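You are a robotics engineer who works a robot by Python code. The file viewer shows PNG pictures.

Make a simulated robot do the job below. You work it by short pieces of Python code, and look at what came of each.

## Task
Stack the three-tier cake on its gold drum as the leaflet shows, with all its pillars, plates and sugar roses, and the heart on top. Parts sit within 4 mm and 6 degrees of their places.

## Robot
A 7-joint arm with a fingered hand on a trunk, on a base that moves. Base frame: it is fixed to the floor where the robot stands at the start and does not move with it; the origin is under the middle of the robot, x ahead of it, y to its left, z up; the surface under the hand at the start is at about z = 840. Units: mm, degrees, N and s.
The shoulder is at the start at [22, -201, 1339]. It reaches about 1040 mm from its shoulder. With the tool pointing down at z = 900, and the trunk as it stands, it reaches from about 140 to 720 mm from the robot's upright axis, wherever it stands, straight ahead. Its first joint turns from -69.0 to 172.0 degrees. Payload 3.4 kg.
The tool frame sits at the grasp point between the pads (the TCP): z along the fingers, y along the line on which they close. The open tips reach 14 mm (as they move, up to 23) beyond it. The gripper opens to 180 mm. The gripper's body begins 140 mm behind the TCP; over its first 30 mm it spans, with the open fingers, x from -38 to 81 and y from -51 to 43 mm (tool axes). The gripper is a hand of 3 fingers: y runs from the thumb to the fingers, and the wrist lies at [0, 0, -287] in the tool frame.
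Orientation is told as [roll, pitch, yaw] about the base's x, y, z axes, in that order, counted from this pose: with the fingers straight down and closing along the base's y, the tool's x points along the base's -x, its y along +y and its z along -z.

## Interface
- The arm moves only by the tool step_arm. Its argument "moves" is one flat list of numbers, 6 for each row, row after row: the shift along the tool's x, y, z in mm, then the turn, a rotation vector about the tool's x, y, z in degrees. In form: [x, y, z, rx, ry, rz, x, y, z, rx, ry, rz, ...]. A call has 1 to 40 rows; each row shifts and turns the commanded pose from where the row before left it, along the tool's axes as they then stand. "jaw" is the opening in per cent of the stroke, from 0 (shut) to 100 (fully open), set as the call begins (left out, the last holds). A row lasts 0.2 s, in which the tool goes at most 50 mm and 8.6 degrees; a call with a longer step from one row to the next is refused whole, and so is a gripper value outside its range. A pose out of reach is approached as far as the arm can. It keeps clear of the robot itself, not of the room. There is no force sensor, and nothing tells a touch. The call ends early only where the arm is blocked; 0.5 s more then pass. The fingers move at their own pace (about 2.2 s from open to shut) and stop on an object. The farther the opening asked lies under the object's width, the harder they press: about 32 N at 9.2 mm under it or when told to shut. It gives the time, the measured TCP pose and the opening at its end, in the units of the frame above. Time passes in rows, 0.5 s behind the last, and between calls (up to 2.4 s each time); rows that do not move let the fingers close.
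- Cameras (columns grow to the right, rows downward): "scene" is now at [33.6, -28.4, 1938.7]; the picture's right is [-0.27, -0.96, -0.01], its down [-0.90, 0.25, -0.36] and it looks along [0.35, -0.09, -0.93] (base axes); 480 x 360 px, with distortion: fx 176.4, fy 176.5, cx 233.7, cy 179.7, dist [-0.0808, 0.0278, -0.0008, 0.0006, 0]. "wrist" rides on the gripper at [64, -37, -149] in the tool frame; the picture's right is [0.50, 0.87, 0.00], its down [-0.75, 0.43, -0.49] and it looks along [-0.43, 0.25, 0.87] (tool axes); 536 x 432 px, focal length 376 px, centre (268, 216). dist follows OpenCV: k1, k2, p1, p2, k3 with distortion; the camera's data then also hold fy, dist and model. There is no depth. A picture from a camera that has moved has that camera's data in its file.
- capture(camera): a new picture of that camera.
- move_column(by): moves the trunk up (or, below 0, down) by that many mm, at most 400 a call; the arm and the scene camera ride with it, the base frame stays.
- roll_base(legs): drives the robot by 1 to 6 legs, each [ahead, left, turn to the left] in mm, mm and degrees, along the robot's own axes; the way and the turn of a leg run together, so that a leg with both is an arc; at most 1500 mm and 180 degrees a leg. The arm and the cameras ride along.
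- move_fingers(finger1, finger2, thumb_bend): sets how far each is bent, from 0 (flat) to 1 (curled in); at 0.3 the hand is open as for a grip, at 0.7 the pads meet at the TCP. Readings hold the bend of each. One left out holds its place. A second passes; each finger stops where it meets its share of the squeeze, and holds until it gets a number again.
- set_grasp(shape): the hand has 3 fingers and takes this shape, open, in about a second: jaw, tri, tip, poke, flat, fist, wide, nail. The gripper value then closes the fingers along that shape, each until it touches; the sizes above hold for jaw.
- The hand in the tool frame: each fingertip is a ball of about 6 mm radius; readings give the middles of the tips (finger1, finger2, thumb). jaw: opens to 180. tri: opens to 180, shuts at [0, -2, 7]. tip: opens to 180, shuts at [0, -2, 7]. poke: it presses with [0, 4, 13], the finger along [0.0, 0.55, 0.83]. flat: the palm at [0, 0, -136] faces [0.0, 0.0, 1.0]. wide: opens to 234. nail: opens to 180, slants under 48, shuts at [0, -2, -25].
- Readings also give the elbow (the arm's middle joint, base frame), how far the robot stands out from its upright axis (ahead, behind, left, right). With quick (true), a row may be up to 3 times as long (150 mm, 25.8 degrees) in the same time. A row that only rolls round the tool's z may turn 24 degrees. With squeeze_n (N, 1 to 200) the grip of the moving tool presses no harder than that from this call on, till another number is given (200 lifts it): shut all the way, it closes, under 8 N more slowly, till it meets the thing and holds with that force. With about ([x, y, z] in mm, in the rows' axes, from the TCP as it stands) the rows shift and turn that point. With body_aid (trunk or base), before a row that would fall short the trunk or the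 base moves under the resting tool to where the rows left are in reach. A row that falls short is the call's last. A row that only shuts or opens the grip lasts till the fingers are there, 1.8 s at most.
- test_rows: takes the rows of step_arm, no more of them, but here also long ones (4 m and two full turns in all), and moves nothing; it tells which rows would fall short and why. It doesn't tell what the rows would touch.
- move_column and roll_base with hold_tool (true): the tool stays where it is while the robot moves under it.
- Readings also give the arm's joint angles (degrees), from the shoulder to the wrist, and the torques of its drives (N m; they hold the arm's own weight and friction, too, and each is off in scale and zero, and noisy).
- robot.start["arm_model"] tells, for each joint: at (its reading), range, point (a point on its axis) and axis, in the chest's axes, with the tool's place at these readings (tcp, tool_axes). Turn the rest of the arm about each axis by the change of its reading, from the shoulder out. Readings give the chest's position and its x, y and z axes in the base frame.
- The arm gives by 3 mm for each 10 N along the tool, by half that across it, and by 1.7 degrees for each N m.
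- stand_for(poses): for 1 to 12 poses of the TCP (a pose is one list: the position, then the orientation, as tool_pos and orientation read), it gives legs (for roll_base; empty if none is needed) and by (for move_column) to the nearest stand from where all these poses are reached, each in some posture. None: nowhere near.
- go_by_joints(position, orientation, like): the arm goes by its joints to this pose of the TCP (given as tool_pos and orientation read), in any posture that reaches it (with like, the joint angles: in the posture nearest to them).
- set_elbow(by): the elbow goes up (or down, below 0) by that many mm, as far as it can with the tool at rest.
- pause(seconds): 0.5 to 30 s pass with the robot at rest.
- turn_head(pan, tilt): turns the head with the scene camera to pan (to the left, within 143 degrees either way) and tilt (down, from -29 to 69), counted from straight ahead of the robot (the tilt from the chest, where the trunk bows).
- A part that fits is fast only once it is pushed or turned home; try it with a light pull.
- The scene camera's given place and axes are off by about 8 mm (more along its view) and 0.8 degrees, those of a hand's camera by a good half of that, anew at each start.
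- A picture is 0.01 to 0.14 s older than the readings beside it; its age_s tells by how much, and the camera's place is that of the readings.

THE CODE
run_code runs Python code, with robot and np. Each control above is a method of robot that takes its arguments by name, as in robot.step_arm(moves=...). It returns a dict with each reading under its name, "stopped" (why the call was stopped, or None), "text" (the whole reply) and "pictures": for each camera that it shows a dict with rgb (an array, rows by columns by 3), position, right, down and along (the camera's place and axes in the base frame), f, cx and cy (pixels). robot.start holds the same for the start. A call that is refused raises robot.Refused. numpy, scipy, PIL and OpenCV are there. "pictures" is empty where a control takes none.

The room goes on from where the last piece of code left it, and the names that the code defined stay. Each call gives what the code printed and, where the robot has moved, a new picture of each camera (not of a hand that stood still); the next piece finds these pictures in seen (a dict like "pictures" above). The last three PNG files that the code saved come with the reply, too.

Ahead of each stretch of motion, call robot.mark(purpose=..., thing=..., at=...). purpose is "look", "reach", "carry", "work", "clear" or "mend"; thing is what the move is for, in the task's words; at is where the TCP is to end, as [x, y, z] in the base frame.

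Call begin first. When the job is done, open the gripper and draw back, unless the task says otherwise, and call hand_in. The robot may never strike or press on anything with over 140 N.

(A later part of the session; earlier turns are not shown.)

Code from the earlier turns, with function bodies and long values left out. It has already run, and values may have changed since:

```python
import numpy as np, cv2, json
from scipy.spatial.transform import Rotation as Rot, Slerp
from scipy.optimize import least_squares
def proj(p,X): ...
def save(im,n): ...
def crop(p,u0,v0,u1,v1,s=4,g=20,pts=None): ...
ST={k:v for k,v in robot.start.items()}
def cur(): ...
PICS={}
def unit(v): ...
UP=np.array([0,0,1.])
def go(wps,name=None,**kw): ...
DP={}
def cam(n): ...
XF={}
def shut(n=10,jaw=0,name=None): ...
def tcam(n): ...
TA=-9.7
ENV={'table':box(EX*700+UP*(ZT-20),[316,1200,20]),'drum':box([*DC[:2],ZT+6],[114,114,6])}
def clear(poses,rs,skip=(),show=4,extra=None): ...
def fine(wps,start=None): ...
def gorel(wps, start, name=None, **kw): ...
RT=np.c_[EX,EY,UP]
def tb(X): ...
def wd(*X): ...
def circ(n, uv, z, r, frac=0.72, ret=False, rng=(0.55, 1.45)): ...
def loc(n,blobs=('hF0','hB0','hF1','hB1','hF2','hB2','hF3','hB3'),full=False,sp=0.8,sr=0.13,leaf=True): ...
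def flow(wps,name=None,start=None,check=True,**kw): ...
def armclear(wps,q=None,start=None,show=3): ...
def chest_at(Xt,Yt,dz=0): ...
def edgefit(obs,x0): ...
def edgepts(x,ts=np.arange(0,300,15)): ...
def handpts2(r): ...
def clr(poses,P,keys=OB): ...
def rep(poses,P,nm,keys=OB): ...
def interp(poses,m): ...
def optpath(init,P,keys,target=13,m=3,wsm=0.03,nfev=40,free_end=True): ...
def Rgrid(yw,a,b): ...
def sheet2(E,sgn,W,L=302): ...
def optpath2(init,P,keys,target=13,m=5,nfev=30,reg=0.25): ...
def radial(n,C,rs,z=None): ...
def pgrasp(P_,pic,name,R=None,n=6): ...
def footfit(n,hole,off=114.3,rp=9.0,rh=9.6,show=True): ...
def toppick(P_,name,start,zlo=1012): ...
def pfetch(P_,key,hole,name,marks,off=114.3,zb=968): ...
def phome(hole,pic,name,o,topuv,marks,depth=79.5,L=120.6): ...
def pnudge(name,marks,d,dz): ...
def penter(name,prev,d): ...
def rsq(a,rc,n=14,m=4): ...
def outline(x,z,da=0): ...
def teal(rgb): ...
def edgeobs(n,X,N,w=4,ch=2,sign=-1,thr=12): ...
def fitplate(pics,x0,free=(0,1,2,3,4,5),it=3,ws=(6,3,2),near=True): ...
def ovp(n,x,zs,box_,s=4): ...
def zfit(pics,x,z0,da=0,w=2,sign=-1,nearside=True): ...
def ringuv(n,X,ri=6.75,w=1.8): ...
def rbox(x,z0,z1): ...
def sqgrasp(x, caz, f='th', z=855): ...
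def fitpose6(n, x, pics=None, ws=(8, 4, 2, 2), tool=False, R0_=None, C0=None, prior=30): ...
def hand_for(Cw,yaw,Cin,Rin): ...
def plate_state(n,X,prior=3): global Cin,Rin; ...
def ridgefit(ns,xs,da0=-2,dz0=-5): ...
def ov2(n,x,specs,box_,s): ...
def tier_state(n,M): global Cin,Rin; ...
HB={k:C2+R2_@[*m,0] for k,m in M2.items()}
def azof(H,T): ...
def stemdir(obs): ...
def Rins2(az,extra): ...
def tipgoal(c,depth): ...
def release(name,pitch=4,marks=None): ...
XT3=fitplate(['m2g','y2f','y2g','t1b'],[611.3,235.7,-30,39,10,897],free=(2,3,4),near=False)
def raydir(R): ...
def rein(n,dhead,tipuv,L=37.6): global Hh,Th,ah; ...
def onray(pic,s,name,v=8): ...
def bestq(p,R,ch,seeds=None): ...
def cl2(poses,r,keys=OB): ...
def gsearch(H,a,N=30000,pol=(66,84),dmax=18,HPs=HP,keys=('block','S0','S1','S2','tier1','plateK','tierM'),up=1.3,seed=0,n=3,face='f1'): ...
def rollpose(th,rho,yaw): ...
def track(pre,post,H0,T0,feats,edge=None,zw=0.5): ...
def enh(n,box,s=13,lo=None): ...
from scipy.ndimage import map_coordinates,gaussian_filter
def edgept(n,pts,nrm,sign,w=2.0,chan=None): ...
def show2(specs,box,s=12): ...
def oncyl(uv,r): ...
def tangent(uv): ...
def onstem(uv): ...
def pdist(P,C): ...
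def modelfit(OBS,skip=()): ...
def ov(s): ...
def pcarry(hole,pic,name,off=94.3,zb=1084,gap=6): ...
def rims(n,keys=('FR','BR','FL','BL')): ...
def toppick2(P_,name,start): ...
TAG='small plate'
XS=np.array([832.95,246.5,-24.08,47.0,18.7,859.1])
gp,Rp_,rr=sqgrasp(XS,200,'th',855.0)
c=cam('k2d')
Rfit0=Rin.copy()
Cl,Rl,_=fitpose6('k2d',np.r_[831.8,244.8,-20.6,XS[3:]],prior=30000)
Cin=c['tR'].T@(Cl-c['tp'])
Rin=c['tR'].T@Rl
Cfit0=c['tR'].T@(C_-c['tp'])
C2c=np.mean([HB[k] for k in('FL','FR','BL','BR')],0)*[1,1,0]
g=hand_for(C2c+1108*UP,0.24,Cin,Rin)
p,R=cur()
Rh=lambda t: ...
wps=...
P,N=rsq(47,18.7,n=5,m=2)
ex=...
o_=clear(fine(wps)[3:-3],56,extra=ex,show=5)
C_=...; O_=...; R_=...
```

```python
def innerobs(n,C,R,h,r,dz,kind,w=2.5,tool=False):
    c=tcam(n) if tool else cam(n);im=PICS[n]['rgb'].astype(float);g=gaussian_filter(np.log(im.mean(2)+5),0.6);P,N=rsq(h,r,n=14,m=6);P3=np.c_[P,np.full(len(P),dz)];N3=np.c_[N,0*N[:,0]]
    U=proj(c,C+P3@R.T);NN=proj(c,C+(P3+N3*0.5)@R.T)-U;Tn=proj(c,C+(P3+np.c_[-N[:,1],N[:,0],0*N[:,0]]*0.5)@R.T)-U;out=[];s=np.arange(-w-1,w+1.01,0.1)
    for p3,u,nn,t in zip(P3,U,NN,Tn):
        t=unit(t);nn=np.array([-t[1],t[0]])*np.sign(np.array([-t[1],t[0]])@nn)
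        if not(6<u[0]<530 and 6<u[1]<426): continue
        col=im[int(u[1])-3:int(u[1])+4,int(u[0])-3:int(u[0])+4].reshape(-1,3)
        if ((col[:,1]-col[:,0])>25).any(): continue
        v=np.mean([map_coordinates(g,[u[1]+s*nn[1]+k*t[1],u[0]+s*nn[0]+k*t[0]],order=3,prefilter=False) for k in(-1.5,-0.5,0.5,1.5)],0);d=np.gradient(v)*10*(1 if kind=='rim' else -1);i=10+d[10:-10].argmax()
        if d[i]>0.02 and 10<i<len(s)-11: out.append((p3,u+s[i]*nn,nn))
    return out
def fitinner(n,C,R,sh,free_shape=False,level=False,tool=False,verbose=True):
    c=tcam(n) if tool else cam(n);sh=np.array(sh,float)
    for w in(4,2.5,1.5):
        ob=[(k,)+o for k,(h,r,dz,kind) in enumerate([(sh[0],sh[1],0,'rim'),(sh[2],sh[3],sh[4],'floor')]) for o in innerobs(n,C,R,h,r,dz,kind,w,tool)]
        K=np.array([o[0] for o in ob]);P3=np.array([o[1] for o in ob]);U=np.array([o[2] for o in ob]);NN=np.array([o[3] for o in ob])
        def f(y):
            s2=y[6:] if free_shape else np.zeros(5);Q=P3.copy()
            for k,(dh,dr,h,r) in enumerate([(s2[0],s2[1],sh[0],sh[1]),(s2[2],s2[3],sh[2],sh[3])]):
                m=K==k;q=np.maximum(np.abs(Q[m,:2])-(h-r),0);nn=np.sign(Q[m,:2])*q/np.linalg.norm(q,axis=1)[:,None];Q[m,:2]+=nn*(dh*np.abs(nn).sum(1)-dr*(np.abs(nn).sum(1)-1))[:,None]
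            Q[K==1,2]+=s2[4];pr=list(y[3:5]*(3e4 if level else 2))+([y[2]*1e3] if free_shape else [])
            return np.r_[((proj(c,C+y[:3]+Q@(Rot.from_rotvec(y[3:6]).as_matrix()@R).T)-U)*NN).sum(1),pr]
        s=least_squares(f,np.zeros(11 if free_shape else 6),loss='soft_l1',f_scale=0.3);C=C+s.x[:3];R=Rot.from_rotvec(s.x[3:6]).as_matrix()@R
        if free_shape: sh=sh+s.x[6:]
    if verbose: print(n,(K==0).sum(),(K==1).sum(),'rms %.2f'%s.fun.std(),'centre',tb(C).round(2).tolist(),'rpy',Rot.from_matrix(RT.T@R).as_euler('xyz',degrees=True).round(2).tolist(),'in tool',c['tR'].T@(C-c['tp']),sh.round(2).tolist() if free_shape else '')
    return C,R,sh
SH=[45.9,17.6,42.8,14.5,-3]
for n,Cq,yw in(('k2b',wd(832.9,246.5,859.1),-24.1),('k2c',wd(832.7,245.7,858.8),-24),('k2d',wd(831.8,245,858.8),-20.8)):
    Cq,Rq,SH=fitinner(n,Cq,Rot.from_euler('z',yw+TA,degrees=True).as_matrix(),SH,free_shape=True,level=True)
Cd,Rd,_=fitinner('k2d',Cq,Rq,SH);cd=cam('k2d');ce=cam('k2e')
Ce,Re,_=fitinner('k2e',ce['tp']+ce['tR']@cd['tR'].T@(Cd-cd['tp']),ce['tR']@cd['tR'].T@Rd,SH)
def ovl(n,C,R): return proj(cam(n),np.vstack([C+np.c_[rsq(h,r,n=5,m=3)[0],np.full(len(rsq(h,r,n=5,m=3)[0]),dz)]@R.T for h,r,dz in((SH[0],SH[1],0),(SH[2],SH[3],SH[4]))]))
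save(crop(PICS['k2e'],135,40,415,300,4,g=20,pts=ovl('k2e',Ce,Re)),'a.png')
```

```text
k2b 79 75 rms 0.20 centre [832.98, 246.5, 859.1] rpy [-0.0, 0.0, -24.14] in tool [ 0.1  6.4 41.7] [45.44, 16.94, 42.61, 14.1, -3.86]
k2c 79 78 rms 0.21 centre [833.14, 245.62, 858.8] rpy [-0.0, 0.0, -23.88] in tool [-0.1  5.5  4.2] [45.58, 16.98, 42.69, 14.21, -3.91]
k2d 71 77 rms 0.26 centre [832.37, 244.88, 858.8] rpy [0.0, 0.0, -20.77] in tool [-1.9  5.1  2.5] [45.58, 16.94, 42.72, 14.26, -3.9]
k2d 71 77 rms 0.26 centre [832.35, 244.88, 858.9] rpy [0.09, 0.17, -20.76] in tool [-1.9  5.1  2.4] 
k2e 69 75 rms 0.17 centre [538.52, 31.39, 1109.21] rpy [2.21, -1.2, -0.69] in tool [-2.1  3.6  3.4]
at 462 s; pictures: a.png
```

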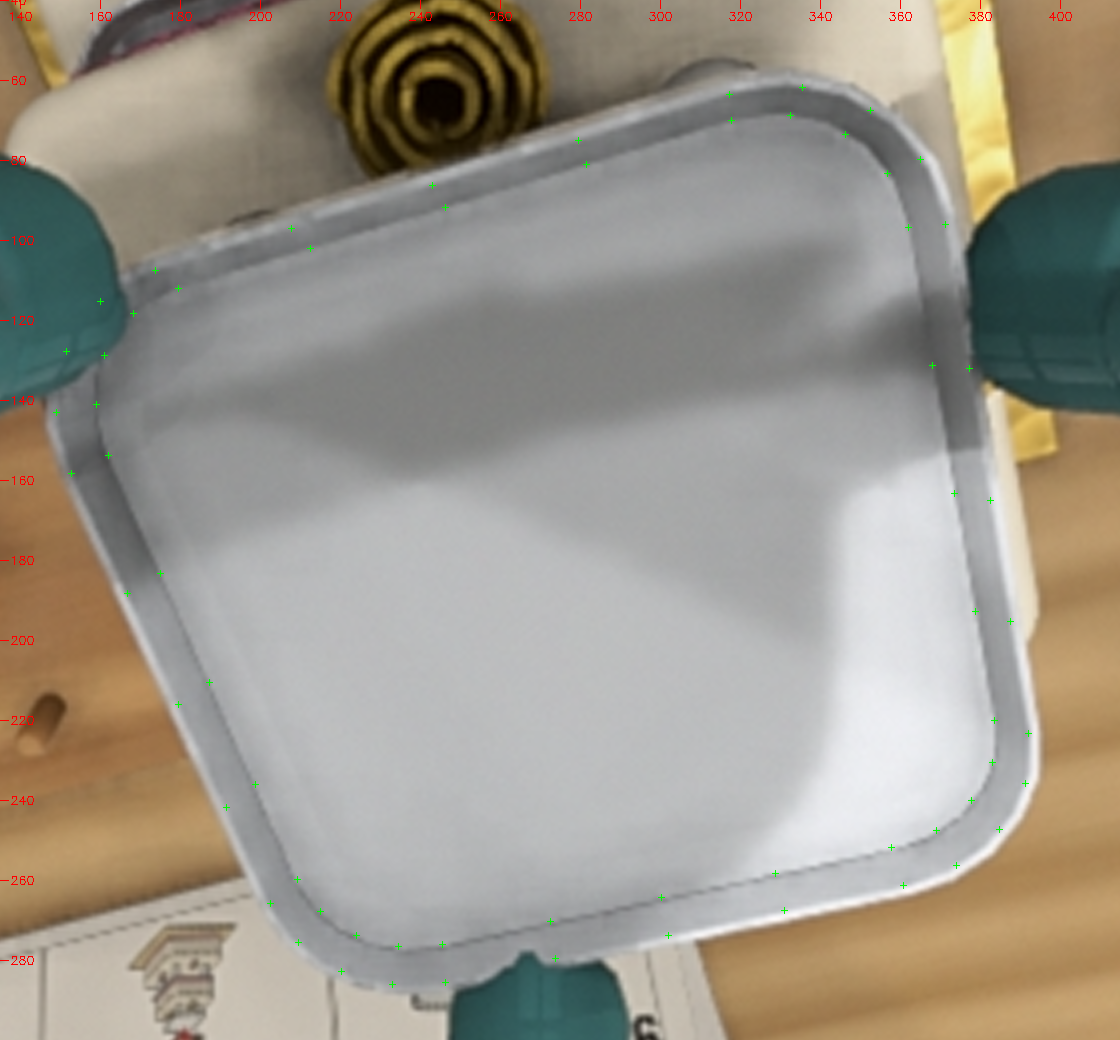

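```python
def pstate(n):
    global Cin,Rin
    loc(n,blobs=('c0',));c=cam(n);C,R,_=fitinner(n,c['tp']+c['tR']@Cin,c['tR']@Rin,SH);Cin=c['tR'].T@(C-c['tp']);Rin=c['tR'].T@R;return C,R
Cin=ce['tR'].T@(Ce-ce['tp']);Rin=ce['tR'].T@Re
g=hand_for(C2c+1102.8*UP,0.24,Cin,Rin);print(tb(g[0]-ce['tp']),Rot.from_matrix(g[1]@ce['tR'].T).as_rotvec(degrees=True))
gorel([(g[0]+2*UP,g[1],3,1.5),(g[0],g[1],2,1.5)],'k2e','k2f');Cq,Rq=pstate('k2f')
save(crop(PICS['k2f'],135,20,415,300,4,g=20,pts=np.vstack([ovl('k2f',Cq,Rq),rims('k2f',('FL','FR'))])),'a.png')
```

```text
[-0.7  0.8 -6.3] [-2.   1.6  0.9]
t 463.5 pos [530.6, -59.6, 1105.8] ori [-2.2, -0.8, -56.4] open 98.0 stop None 
  q [104.4, 75.1, -94.7, 131.3, 98.1, -96.9, 13.1] bend [0.49, 0.47, 0.48]
  err [-0.9 -0.5 -0.5] [-0.1 -0.6 -0.1]
k2f 31 marks [] rms 0.18 [0.04, 0.04, 0.02, -0.06, -0.28, -0.04]
k2f 70 76 rms 0.24 centre [536.97, 31.14, 1102.2] rpy [-0.12, -0.55, 0.07] in tool [-2.1  3.5  3.5]
at 464 s; pictures: scene, wrist, a.png
```

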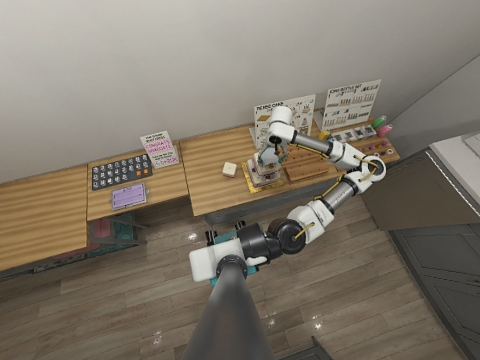

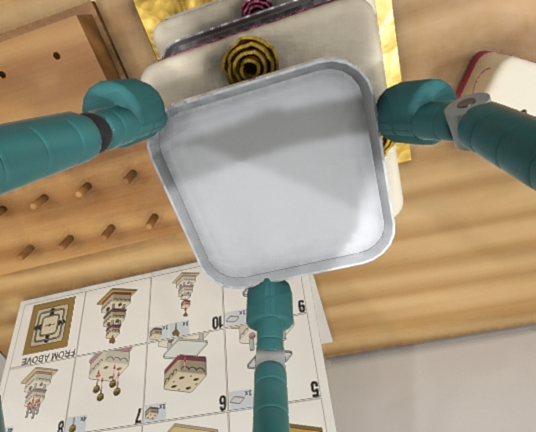

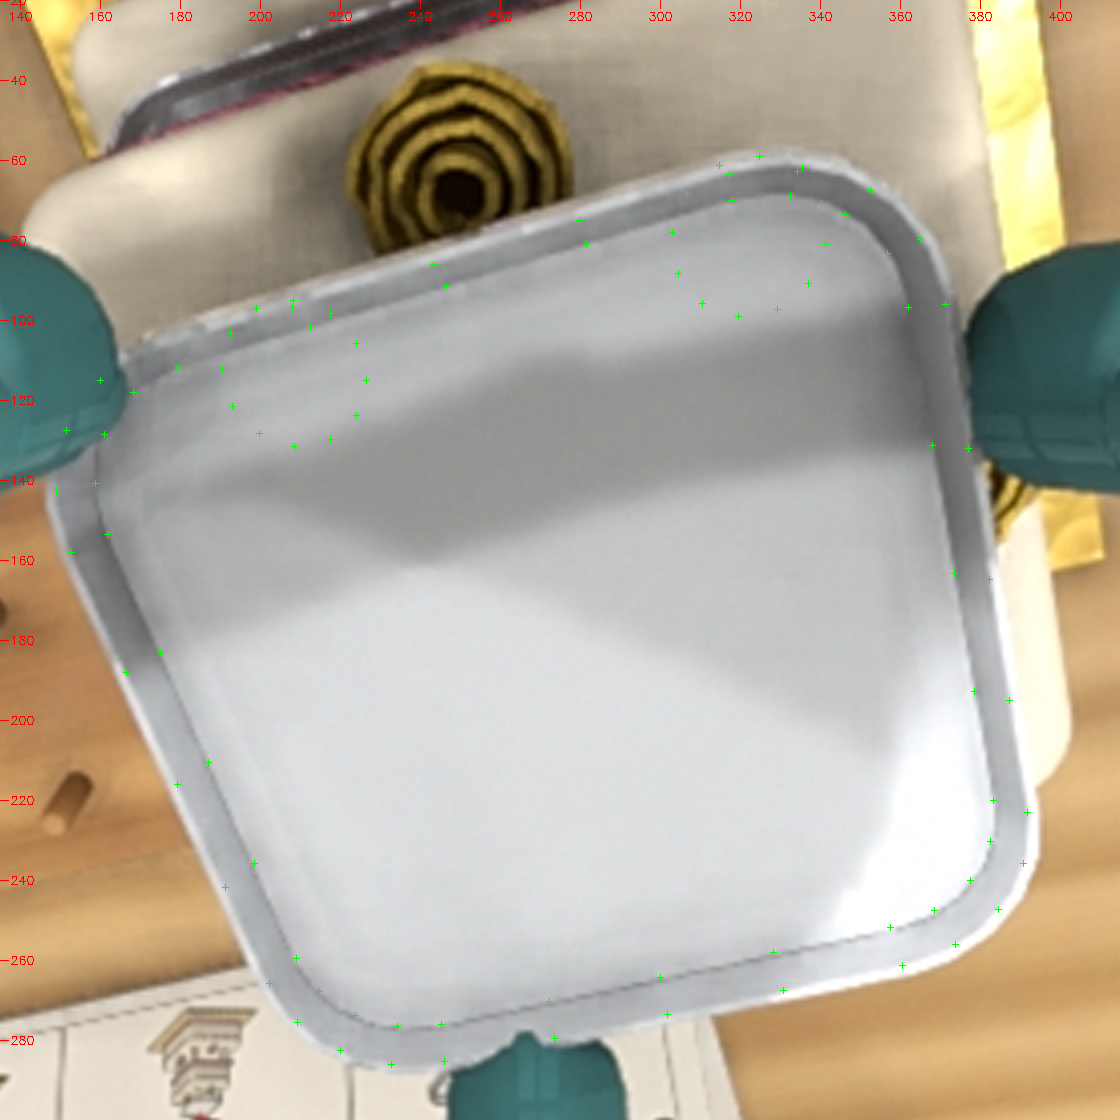

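```python
g=hand_for(C2c+1101.8*UP,0.24,Cin,Rin);c=cam('k2f');print(tb(g[0]-c['tp']))
gorel([(g[0],g[1],2,1),(g[0]-6.5*UP,g[1],1.8,1)],'k2f','k2g');Cq,Rq=pstate('k2g');print(ST['fingertips'])
```

```text
[ 0.8  0.9 -0.4]
t 465.0 pos [531.5, -58.8, 1097.7] ori [-2.4, -0.3, -56.4] open 98.0 stop None 
  q [103.6, 74.8, -94.9, 130.9, 97.8, -96.4, 13.0] bend [0.49, 0.47, 0.48]
  err [ 0.   0.3 -1.2] [ 0.1 -0.1 -0.2]
k2g 29 marks [] rms 0.18 [-0.04, 0.01, -0.02, -0.22, 0.02, 0.66]
k2g 69 76 rms 0.22 centre [537.44, 32.33, 1094.8] rpy [0.05, -0.11, -0.01] in tool [-2.1  3.5  3.4] 
[[46.0, 25.8, 7.4], [-49.3, 27.9, 6.7], [0.7, -55.8, 6.6]]
at 465 s; pictures: scene, wrist
```

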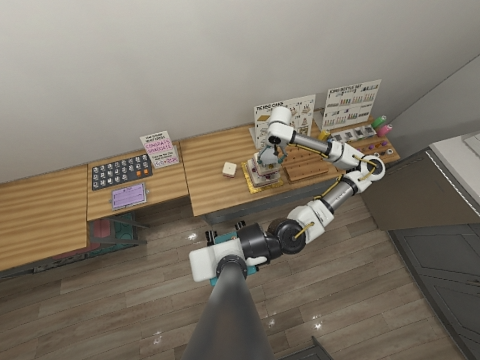

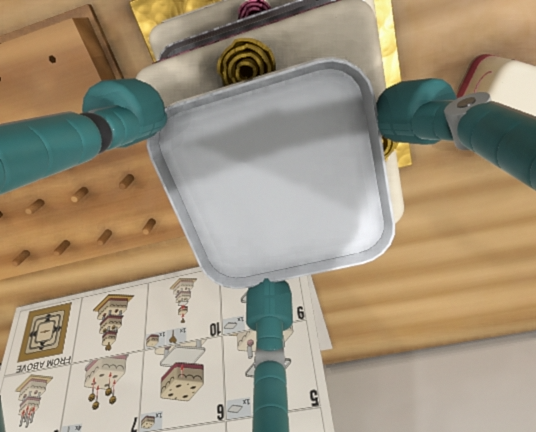

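```python
p,R=cur();go([(p-6.5*UP,R,1.7,1)],'k2h');Cq,Rq=pstate('k2h');print(ST['fingertips'])
```

```text
t 466.0 pos [531.7, -58.0, 1092.5] ori [-2.4, -0.3, -56.4] open 98.0 stop None 
  q [103.0, 74.9, -95.2, 131.0, 97.0, -95.8, 13.0] bend [0.49, 0.47, 0.48]
  err [0.2 0.8 1.3] [-0.  0. -0.]
k2h 27 marks [] rms 0.17 [-0.05, 0.02, -0.01, -0.3, -0.86, 0.2]
k2h 67 76 rms 0.20 centre [537.56, 32.25, 1089.18] rpy [0.13, -0.08, 0.0] in tool [-2.1  3.4  3.4] 
[[46.0, 25.8, 7.4], [-49.3, 27.9, 6.7], [0.7, -55.8, 6.6]]
at 466 s; pictures: scene, wrist
```

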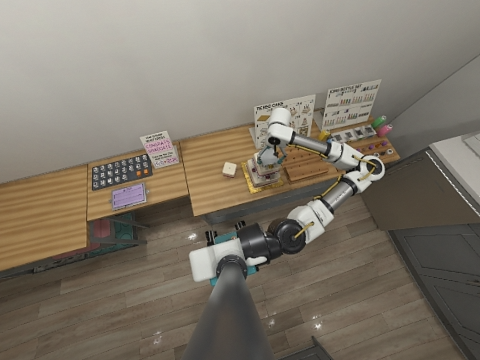

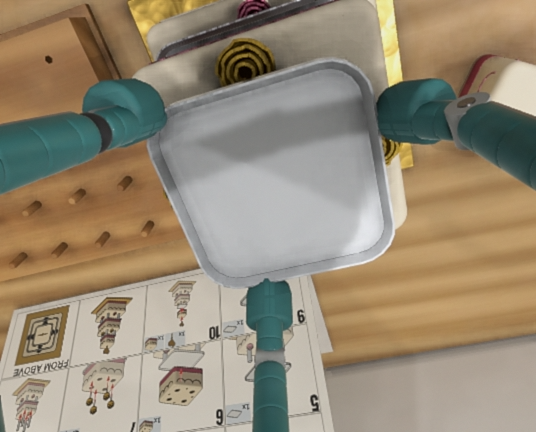

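```python
p,R=cur();robot.mark(purpose='clear',thing=TAG,at=(p+42*UP).round(1).tolist())
go([(p,R,1,1),(p+0.3*UP,R,1,1),(p+1.5*UP,R,2,1),(p+42*UP,R,14,3)],'k2i',jaw=53);loc('k2i',blobs=('c0',))
CP,RP,_=fitinner('k2i',Cq,Rq,SH)
save(crop(PICS['k2i'],135,10,415,270,4,g=20,pts=ovl('k2i',CP,RP)),'a.png')
```

```text
t 468.9 pos [532.2, -58.3, 1133.6] ori [-2.9, -0.4, -56.4] open 122.9 stop None 
  q [106.0, 73.6, -91.7, 129.6, 102.0, -100.5, 13.5] bend [0.43, 0.42, 0.43]
  err [ 0.5 -0.3 -0.9] [-0.4  0.4 -0. ]
k2i 41 marks [] rms 0.17 [0.07, 0.01, 0.05, 0.15, 0.42, 0.52]
k2i 80 80 rms 0.14 centre [537.99, 31.86, 1089.44] rpy [0.06, 0.37, -0.0] in tool [-2.7  4.2 44.5]
at 469 s; pictures: scene, wrist, a.png
```

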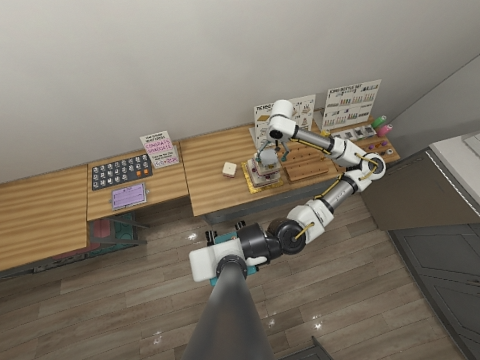

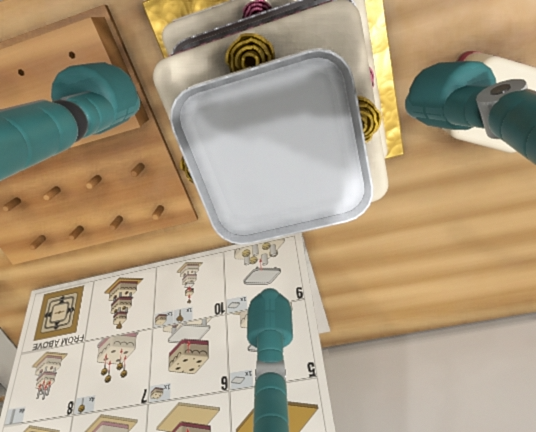

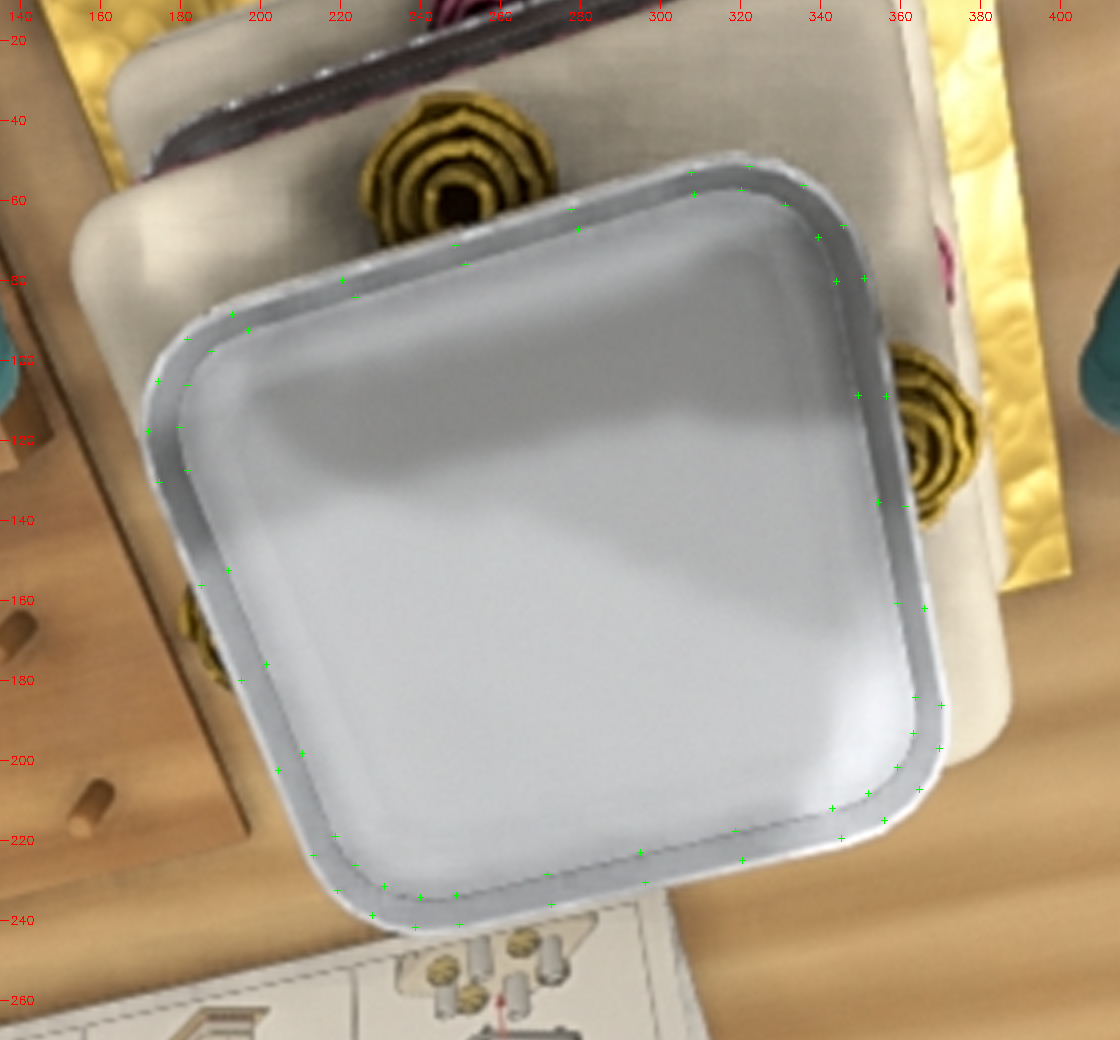

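```python
TAG='top tier';ENV['plateS']=rbox([538,31.9,0,47,18.7],1082,1089.5)
gt,Rt_,rr=sqgrasp(XT3,195,'th',872);print(rr,(rr+9-6)/1.17,tb(gt))
c=cam('k2i');R=c['tR'];Rh=lambda t:Rot.from_rotvec(t*Rot.from_matrix(Rt_@R.T).as_rotvec()).as_matrix()@R
pre=gt+52*UP
wps=[(wd(550,80,1140),Rh(0.2),40,6),(wd(585,180,1128),Rh(0.7),45,6),(wd(602,225,1060),Rt_,45,6),(pre+30*UP,Rt_,45,6),(pre,Rt_,22,6)]
o_=clear(fine(wps),66,show=4);armclear(wps)
if o_[0][0]>15:
    robot.mark(purpose='reach',thing=TAG,at=gt.round(1).tolist())
    flow(wps,'t3a',start='k2i',jaw=49);loc('t3a',blobs=('c0',));c=cam('t3a');print(ST['fingertips'])
    O,_=outline(XT3,XT3[5]);save(crop(PICS['t3a'],0,0,536,432,2,g=40,pts=proj(c,np.vstack([O[::3],XF['c0']]))),'a.png');print(tb(XF['c0']))
```

```text
51.17203962489718 46.300888568288194 [605.7 234.2 879.3]
  clear [(25.4, 'tier3', 'f1ball', 48), (33.2, 'plateS', 'f2ball', 0), (42.2, 'sFL', 'thball', 11), (42.4, 'sFR', 'thball', 0)] of 49
  arm [(124.3, 'plateS', 9, 20), (130.2, 'tierM', 5, 20), (133.9, 'sFL', 9, 20)] q [  86.   45. -104.  119.   79.  -77.   61.] ikerr 0.1
t 471.4 pos [633.3, 129.9, 930.7] ori [0.1, 0.2, -84.7] open 114.0 stop None 
  q [87.7, 44.2, -105.7, 119.9, 79.3, -75.9, 62.4] bend [0.45, 0.44, 0.45]
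  rows 10 err [-3.2  1.1 -0.6] [ 0.2 -0.1  0.2] elbow [409.1, -149.8, 1313.7]
t3a 1 marks ['c0'] rms 0.11 [-0.01, -0.0, -0.0, -0.06, -0.89, 0.22]
[[55.3, 32.5, 6.3], [-55.6, 32.1, 7.2], [-0.8, -63.9, 6.8]]
[611.4 235.5 899.6]
at 471 s; pictures: scene, wrist, a.png
```

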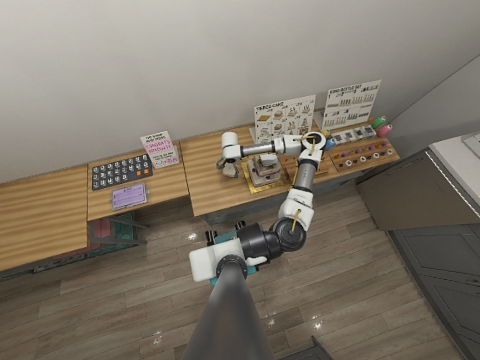

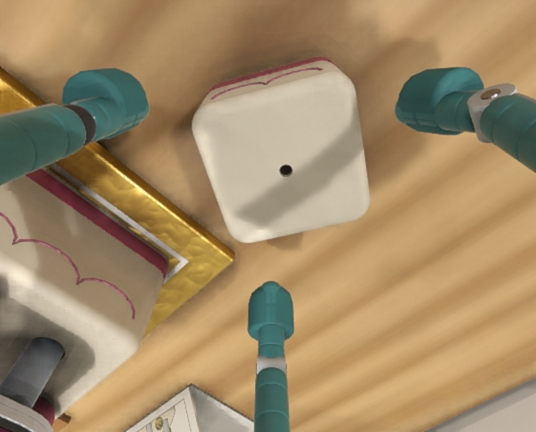

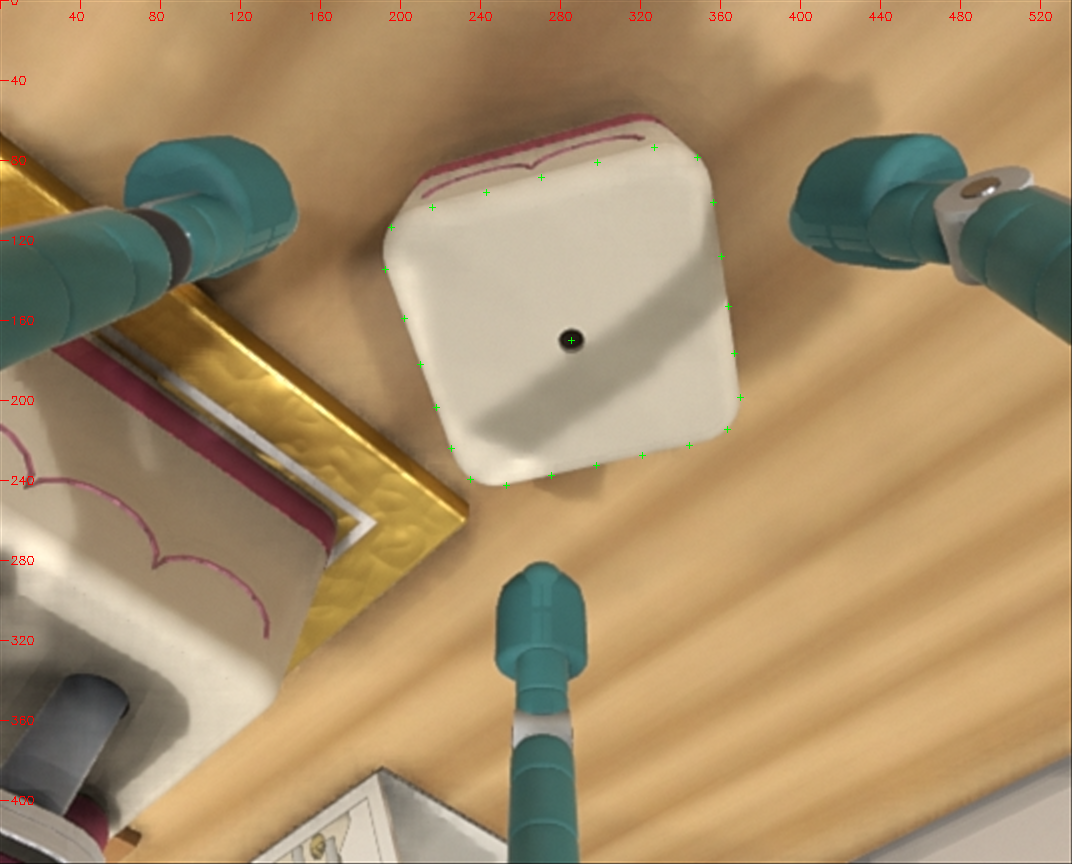

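```python
gorel([(gt+14*UP,Rt_,16,3),(gt,Rt_,7,3)],'t3a','t3b');loc('t3b',blobs=('c0',));c=cam('t3b');print(tb(c['tp']-gt))
O,_=outline(XT3,XT3[5]);save(crop(PICS['t3b'],0,0,536,432,2,g=40,pts=proj(c,np.vstack([O[::3],XF['c0']]))),'a.png')
```

```text
t 473.1 pos [637.9, 128.7, 878.2] ori [-0.3, -0.1, -84.7] open 114.0 stop None 
  q [82.7, 42.3, -107.6, 115.7, 74.5, -72.7, 61.8] bend [0.45, 0.44, 0.45]
  err [ 1.4 -0.1 -1.1] [-0.1  0.3  0.2]
t3b 1 marks ['c0'] rms 0.10 [0.01, -0.0, -0.0, -0.1, -1.03, 0.34]
[ 1.5 -0.9 -0.8]
at 473 s; pictures: scene, wrist, a.png
```

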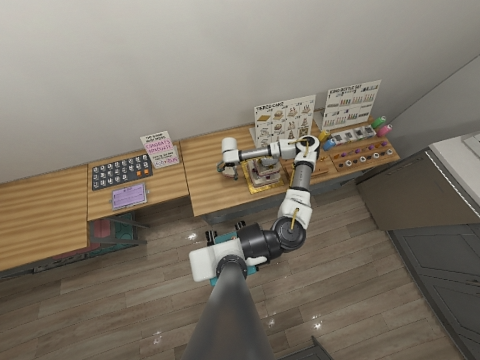

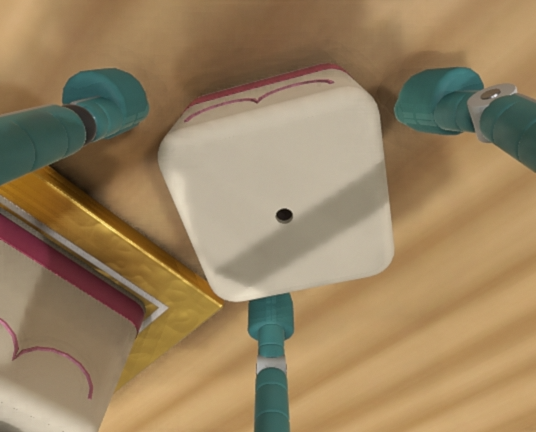

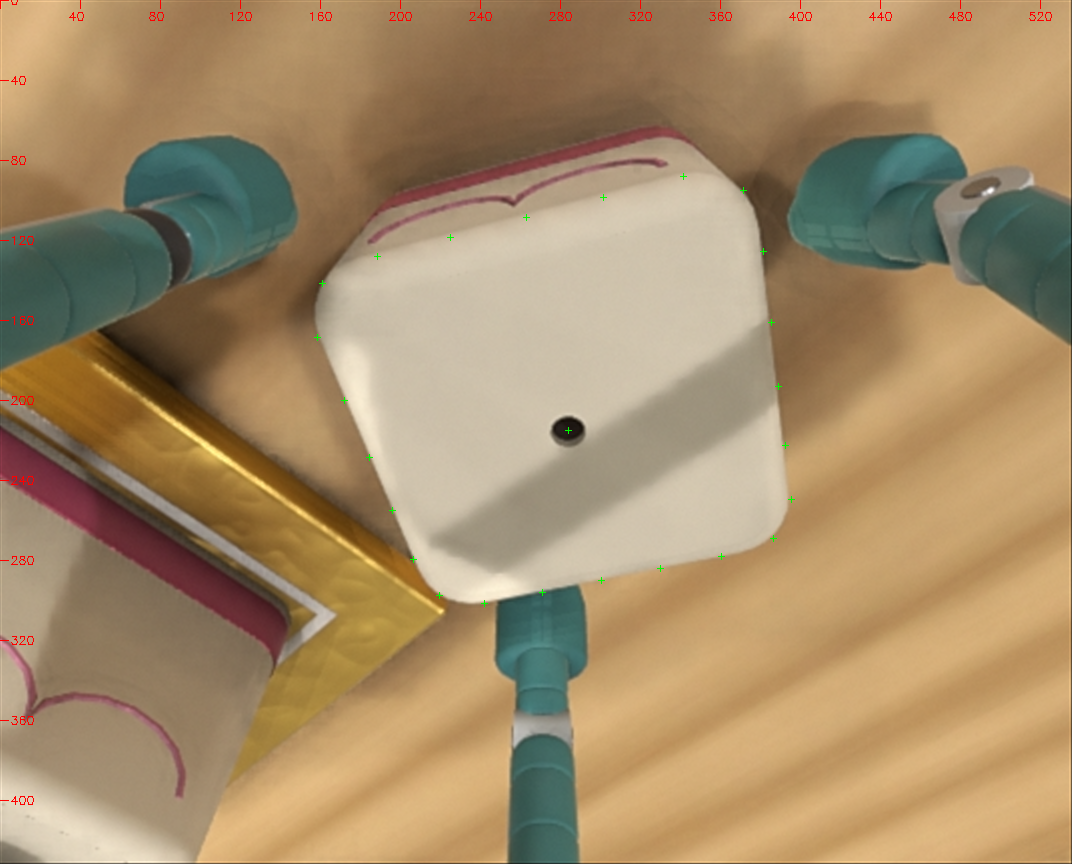

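```python
shut(16,0,'t3c');DP['t3c']=DP['t3b']+np.r_[0,0,0,PICS['t3b']['tp']-PICS['t3c']['tp']]
from scipy.spatial import ConvexHull
def t3pts(sh):
    h,r,fl,hb=sh;out=[]
    for a in np.radians([0,15,30,45,60,75,90]):
        da=-fl*(1-np.cos(a));P,N=rsq(h+da,max(r+da,1),n=2,m=16);out.append(np.c_[P,np.full(len(P),-fl+fl*np.sin(a))])
    P,N=rsq(h+0.5,r+0.5,n=2,m=16);out.append(np.c_[P,np.full(len(P),-hb)]);out.append(np.c_[P,np.full(len(P),-hb+11)]);return np.vstack(out)
def hullpts(c,C,R,sh):
    U=proj(c,C+t3pts(sh)@R.T);H=ConvexHull(U);return U[H.vertices],H.equations
def t3obs(n,C,R,sh,w):
    c=cam(n);V,E=hullpts(c,C,R,sh);im=gaussian_filter(PICS[n]['rgb'].astype(float),(0.6,0.6,0));V=np.vstack([V,V[:1]]);L=np.r_[0,np.cumsum(np.linalg.norm(np.diff(V,axis=0),axis=1))];out=[];s=np.arange(-w-1,w+1.01,0.1)
    for t in np.arange(0,L[-1],5):
        i=np.searchsorted(L,t,'right')-1;u=V[i]+(V[i+1]-V[i])*(t-L[i])/(L[i+1]-L[i]);tt=unit(V[i+1]-V[i]);nn=np.array([tt[1],-tt[0]])
        if (u-V.mean(0))@nn<0: nn=-nn
        if not(7<u[0]<529 and 7<u[1]<425): continue
        v=np.array([np.mean([map_coordinates(im[:,:,ch],[u[1]+s*nn[1]+k*tt[1],u[0]+s*nn[0]+k*tt[0]],order=3,prefilter=False) for k in(-1.5,0,1.5)],0) for ch in range(3)])
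        if v[1,0]-v[0,0]>15: continue
        d=np.linalg.norm(np.gradient(v,axis=1),axis=0)*10;j=10+d[10:-10].argmax()
        if d[j]>6 and 10<j<len(s)-11: out.append(u+s[j]*nn)
    return np.array(out)
def fitt3(n,C,R,sh,free=False,level=False,ws=(4,2.5,1.5),wt=3):
    c=cam(n);sh=np.array(sh,float)
    for w in ws:
        U=t3obs(n,C,R,sh,w);hu=circ(n,proj(c,C),C[2],3.2,frac=0.85,rng=(0.15,2.0))
        def f(y):
            C1=C+y[:3];R1=Rot.from_rotvec(y[3:6]).as_matrix()@R;V,E=hullpts(c,C1,R1,sh+y[6:] if free else sh)
            return np.r_[(U@E[:,:2].T+E[:,2]).max(1),2*(proj(c,C1)-hu),y[3:5]*(3e4 if level else wt),[y[2]*1e3] if free else []]
        s=least_squares(f,np.zeros(10 if free else 6),loss='soft_l1',f_scale=0.3,diff_step=None,x_scale=[1,1,1,.01,.01,.01]+[1]*4*free);C=C+s.x[:3];R=Rot.from_rotvec(s.x[3:6]).as_matrix()@R
        if free: sh=sh+s.x[6:]
    print(n,len(U),'rms %.2f'%s.fun.std(),'centre',tb(C).round(2).tolist(),'rpy',Rot.from_matrix(RT.T@R).as_euler('xyz',degrees=True).round(2).tolist(),'in tool',c['tR'].T@(C-c['tp']),sh.round(2).tolist() if free else '');return C,R,sh,U
S3_=[40,11.5,4,59.6];Rz=lambda yw:Rot.from_euler('z',yw+TA,degrees=True).as_matrix()
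for n in('t3a','t3b'): Cq,Rq,S3_,U=fitt3(n,XF['c0'],Rz(-30.2),S3_,free=True,level=True)
fitt3('t3a',Cq,Rq,S3_);fitt3('t3b',Cq,Rq,S3_)
Cq,Rq,_,U=fitt3('t3c',Cq,Rq,S3_,ws=(7,4,2.5,1.5))
save(crop(PICS['t3c'],120,40,440,330,3.5,g=20,pts=np.vstack([U,proj(cam('t3c'),Cq)])),'a.png')
```

```text
t 474.8 pos [638.0, 128.6, 878.0] ori [-0.3, -0.1, -84.6] open 85.0 stop None 
  q [82.7, 42.3, -107.6, 115.7, 74.4, -72.7, 61.8] bend [0.51, 0.51, 0.51]
  tips [[42.7, 25.6, 6.4], [-41.8, 23.6, 6.7], [0.2, -48.8, 7.4]]
t3a 115 rms 0.28 centre [611.37, 235.5, 899.61] rpy [-0.0, -0.0, -30.34] in tool [-0.8  9.  31.3] [39.89, 12.4, 6.0, 53.84]
t3b 151 rms 0.38 centre [611.4, 235.36, 899.61] rpy [-0.0, -0.0, -30.4] in tool [  0.9   4.5 -21.1] [39.64, 12.21, 5.68, 54.49]
t3a 112 rms 0.80 centre [610.14, 236.54, 899.45] rpy [-0.69, -4.09, -30.51] in tool [ 0.5  8.1 31.5] 
t3b 149 rms 0.36 centre [611.41, 235.4, 899.59] rpy [-0.15, -0.05, -30.41] in tool [  0.9   4.5 -21.1] 
t3c 148 rms 0.31 centre [612.44, 236.05, 899.7] rpy [-0.2, 0.06, -30.86] in tool [  1.2   5.7 -21.2]
at 475 s; pictures: scene, wrist, a.png
```

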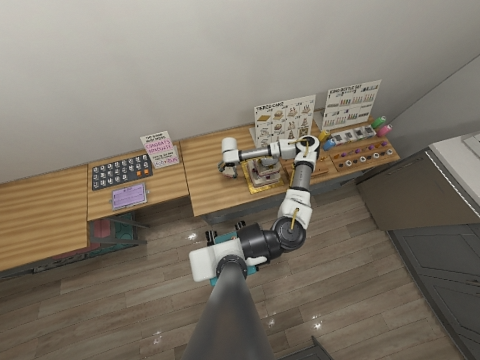

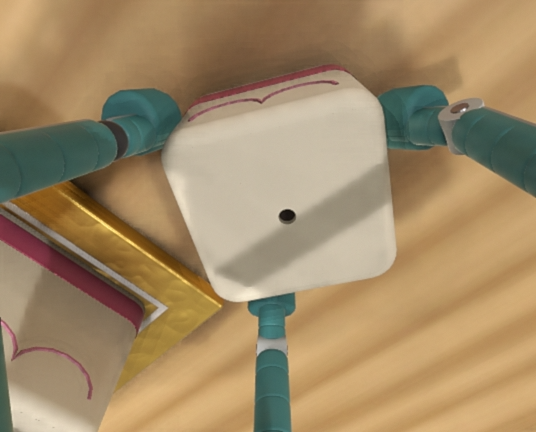

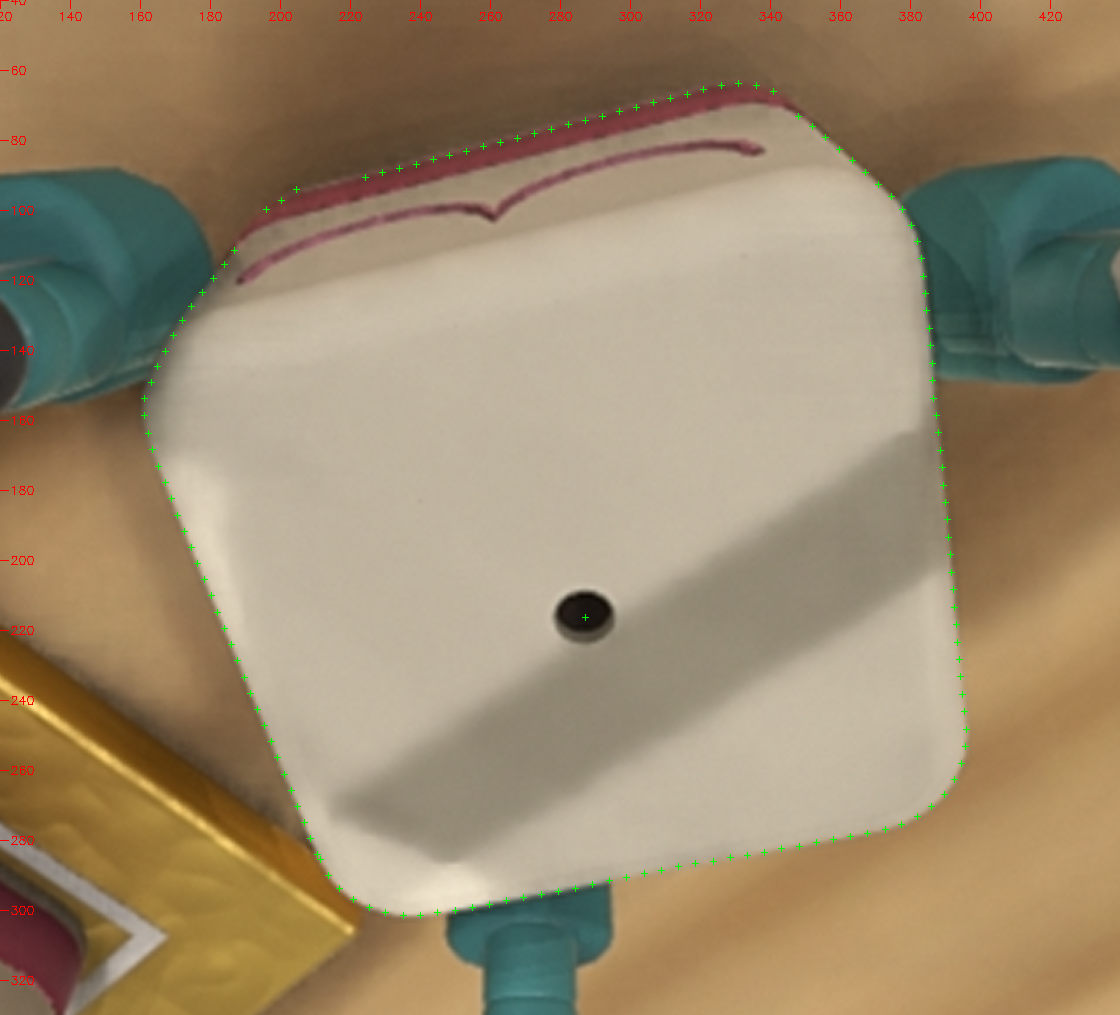

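```python
ENV.pop('tier3',None);c=cam('t3c');Rq=Rz(-30.86);Cin=c['tR'].T@(Cq-c['tp']);Rin=c['tR'].T@Rq
CT=wd(538.1,32.1,0);ZT=1085.5+59.6
g=hand_for(CT+(ZT+9.5)*UP,0.15,Cin,Rin);p,R=c['tp'],c['tR'];print(tb(g[0]))
Rh=lambda t:Rot.from_rotvec(t*Rot.from_matrix(g[1]@R.T).as_rotvec()).as_matrix()@R
wps=[(p+12*UP,R,8,3),(p+50*UP,R,25,3),(wd(595,222,1060),Rh(0.4),40,4),(wd(578,175,1140),Rh(0.75),38,4),(wd(542,60,1152),g[1],35,4),(g[0]+13*UP,g[1],16,3),(g[0],g[1],8,3)]
P,N=rsq(40.2,12.5,n=5,m=2);ex=np.vstack([np.c_[Cin+np.c_[P*0.9,0*P[:,0]+z]@Rin.T,np.full(len(P),4)] for z in(-55.6,-35,-10)])
o_=clear(fine(wps,(p,R))[3:-3],49,extra=ex,show=5);armclear(wps)
if o_[0][0]>14:
    robot.mark(purpose='carry',thing=TAG,at=(g[0]-9.5*UP).round(1).tolist())
    flow(wps,'t3d',start='t3c');loc('t3d',blobs=());c=cam('t3d');print(ST['fingertips'])
    Cq,Rq,_,U=fitt3('t3d',c['tp']+c['tR']@Cin,c['tR']@Rin,S3_,ws=(5,3,2,1.5))
    save(crop(PICS['t3d'],120,10,440,330,3.3,g=20,pts=np.vstack([U,proj(c,Cq),ovl('t3d',CP,Rz(0))])),'a.png')
```

```text
[ 535.    27.  1133.4]
  clear [(18.8, 'plateS', 'held', 41), (25.6, 'sFR', 'held', 52), (26.1, 'sBL', 'held', 42), (26.1, 'sBR', 'held', 52), (26.1, 'sFL', 'held', 52)] of 53
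  arm [(95.8, 'plateS', 9, 0), (105.6, 'sBL', 8, 0), (106.7, 'sFL', 9, 0)] q [107.  77. -94. 130. 101. -98.   7.] ikerr 0.0
t 478.9 pos [532.1, -62.1, 1133.5] ori [-0.2, -0.4, -54.0] open 84.5 stop None 
  q [104.3, 76.3, -89.8, 130.7, 101.1, -98.6, 9.6] bend [0.51, 0.52, 0.51]
  rows 17 err [0.2 1.4 0.1] [-0.2 -0.3 -0.4] elbow [212.7, -238.5, 1368.1]
t3d 38 marks [] rms 0.25 [0.11, 0.03, -0.03, -0.37, 0.69, 1.18]
[[42.7, 25.6, 6.4], [-39.9, 24.0, 7.1], [0.2, -48.8, 7.4]]
t3d 146 rms 0.43 centre [536.29, 34.27, 1155.92] rpy [0.01, 0.08, -0.68] in tool [  2.2   4.9 -21.3]
at 479 s; pictures: scene, wrist, a.png
```

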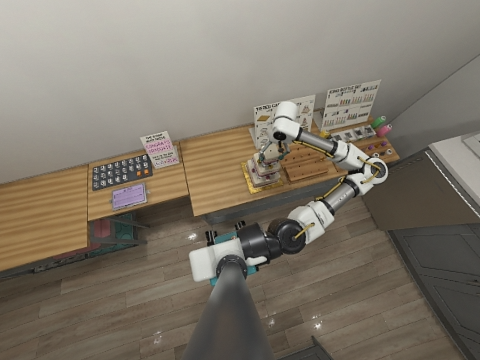

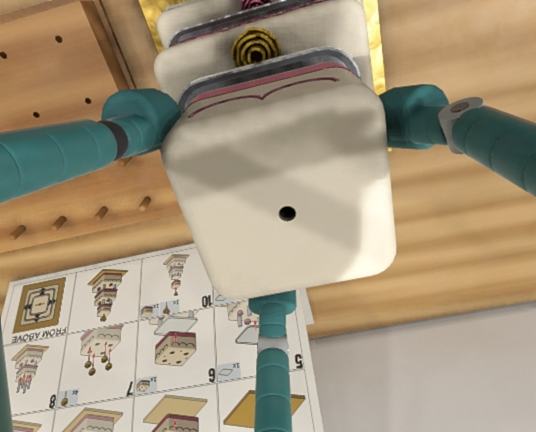

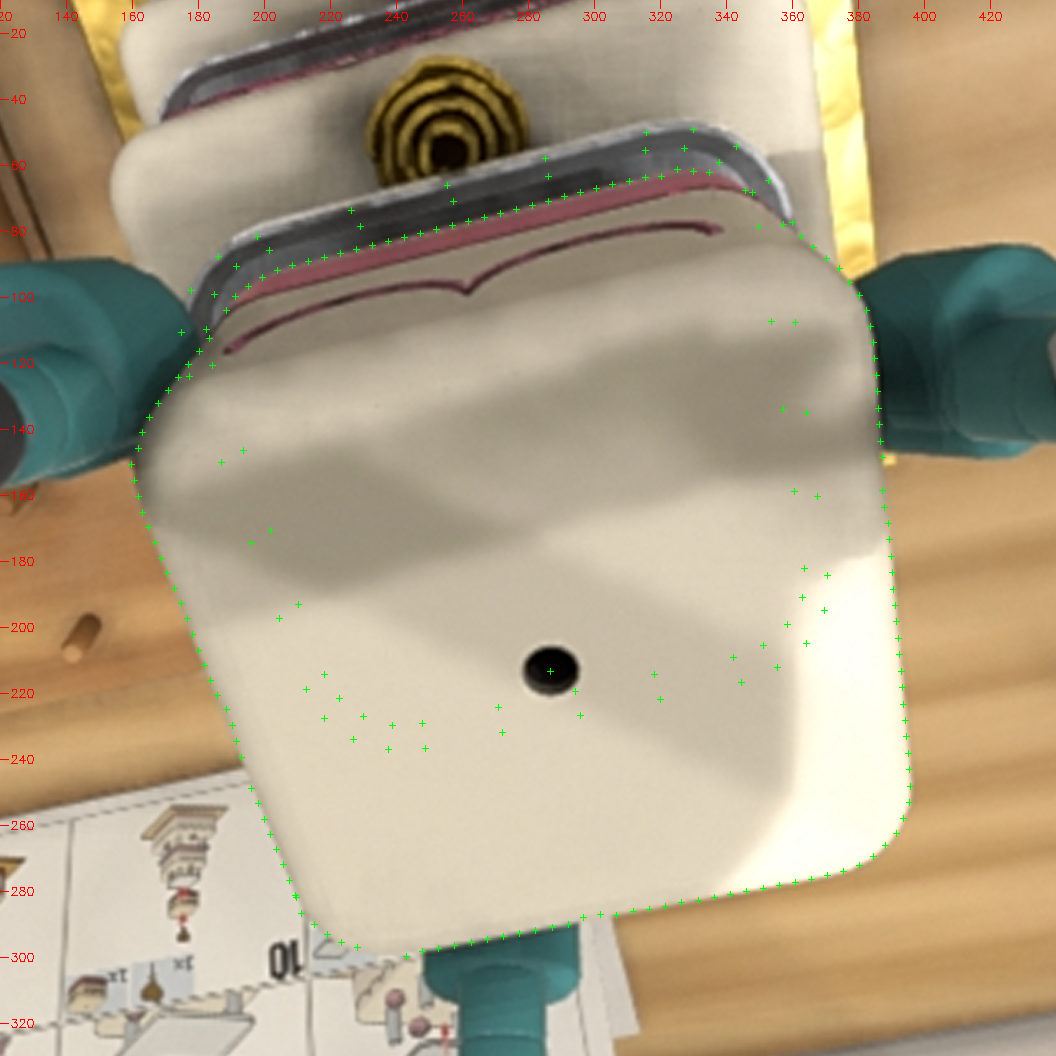

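```python
def tstate(n):
    global Cin,Rin
    loc(n,blobs=());c=cam(n);C,R,_,U=fitt3(n,c['tp']+c['tR']@Cin,c['tR']@Rin,S3_,ws=(3,2,1.5));Cin=c['tR'].T@(C-c['tp']);Rin=c['tR'].T@R;return C,R,U
Cin=c['tR'].T@(Cq-c['tp']);Rin=c['tR'].T@Rq
g=hand_for(CT+(ZT+2.5)*UP,0.15,Cin,Rin);print(tb(g[0]-c['tp']))
gorel([(g[0]+4*UP,g[1],3,1),(g[0],g[1],2,1)],'t3d','t3e');Cq,Rq,U=tstate('t3e')
save(crop(PICS['t3e'],150,20,400,150,5,g=20,pts=np.vstack([U,ovl('t3e',CP,Rz(0))])),'a.png')
```

```text
[ 1.9 -2.2 -8.3]
t 480.1 pos [533.0, -64.3, 1126.4] ori [-0.3, -0.2, -52.8] open 84.6 stop None 
  q [103.3, 76.5, -90.3, 130.6, 100.0, -97.8, 7.9] bend [0.5, 0.52, 0.51]
  err [-0.2 -0.4  0. ] [0.  0.2 0.4]
t3e 35 marks [] rms 0.19 [0.12, 0.02, -0.09, -0.35, -0.16, 0.53]
t3e 148 rms 0.40 centre [537.24, 31.46, 1148.15] rpy [-0.15, 0.26, 0.8] in tool [  2.6   4.7 -21.2]
at 480 s; pictures: scene, wrist, a.png
```

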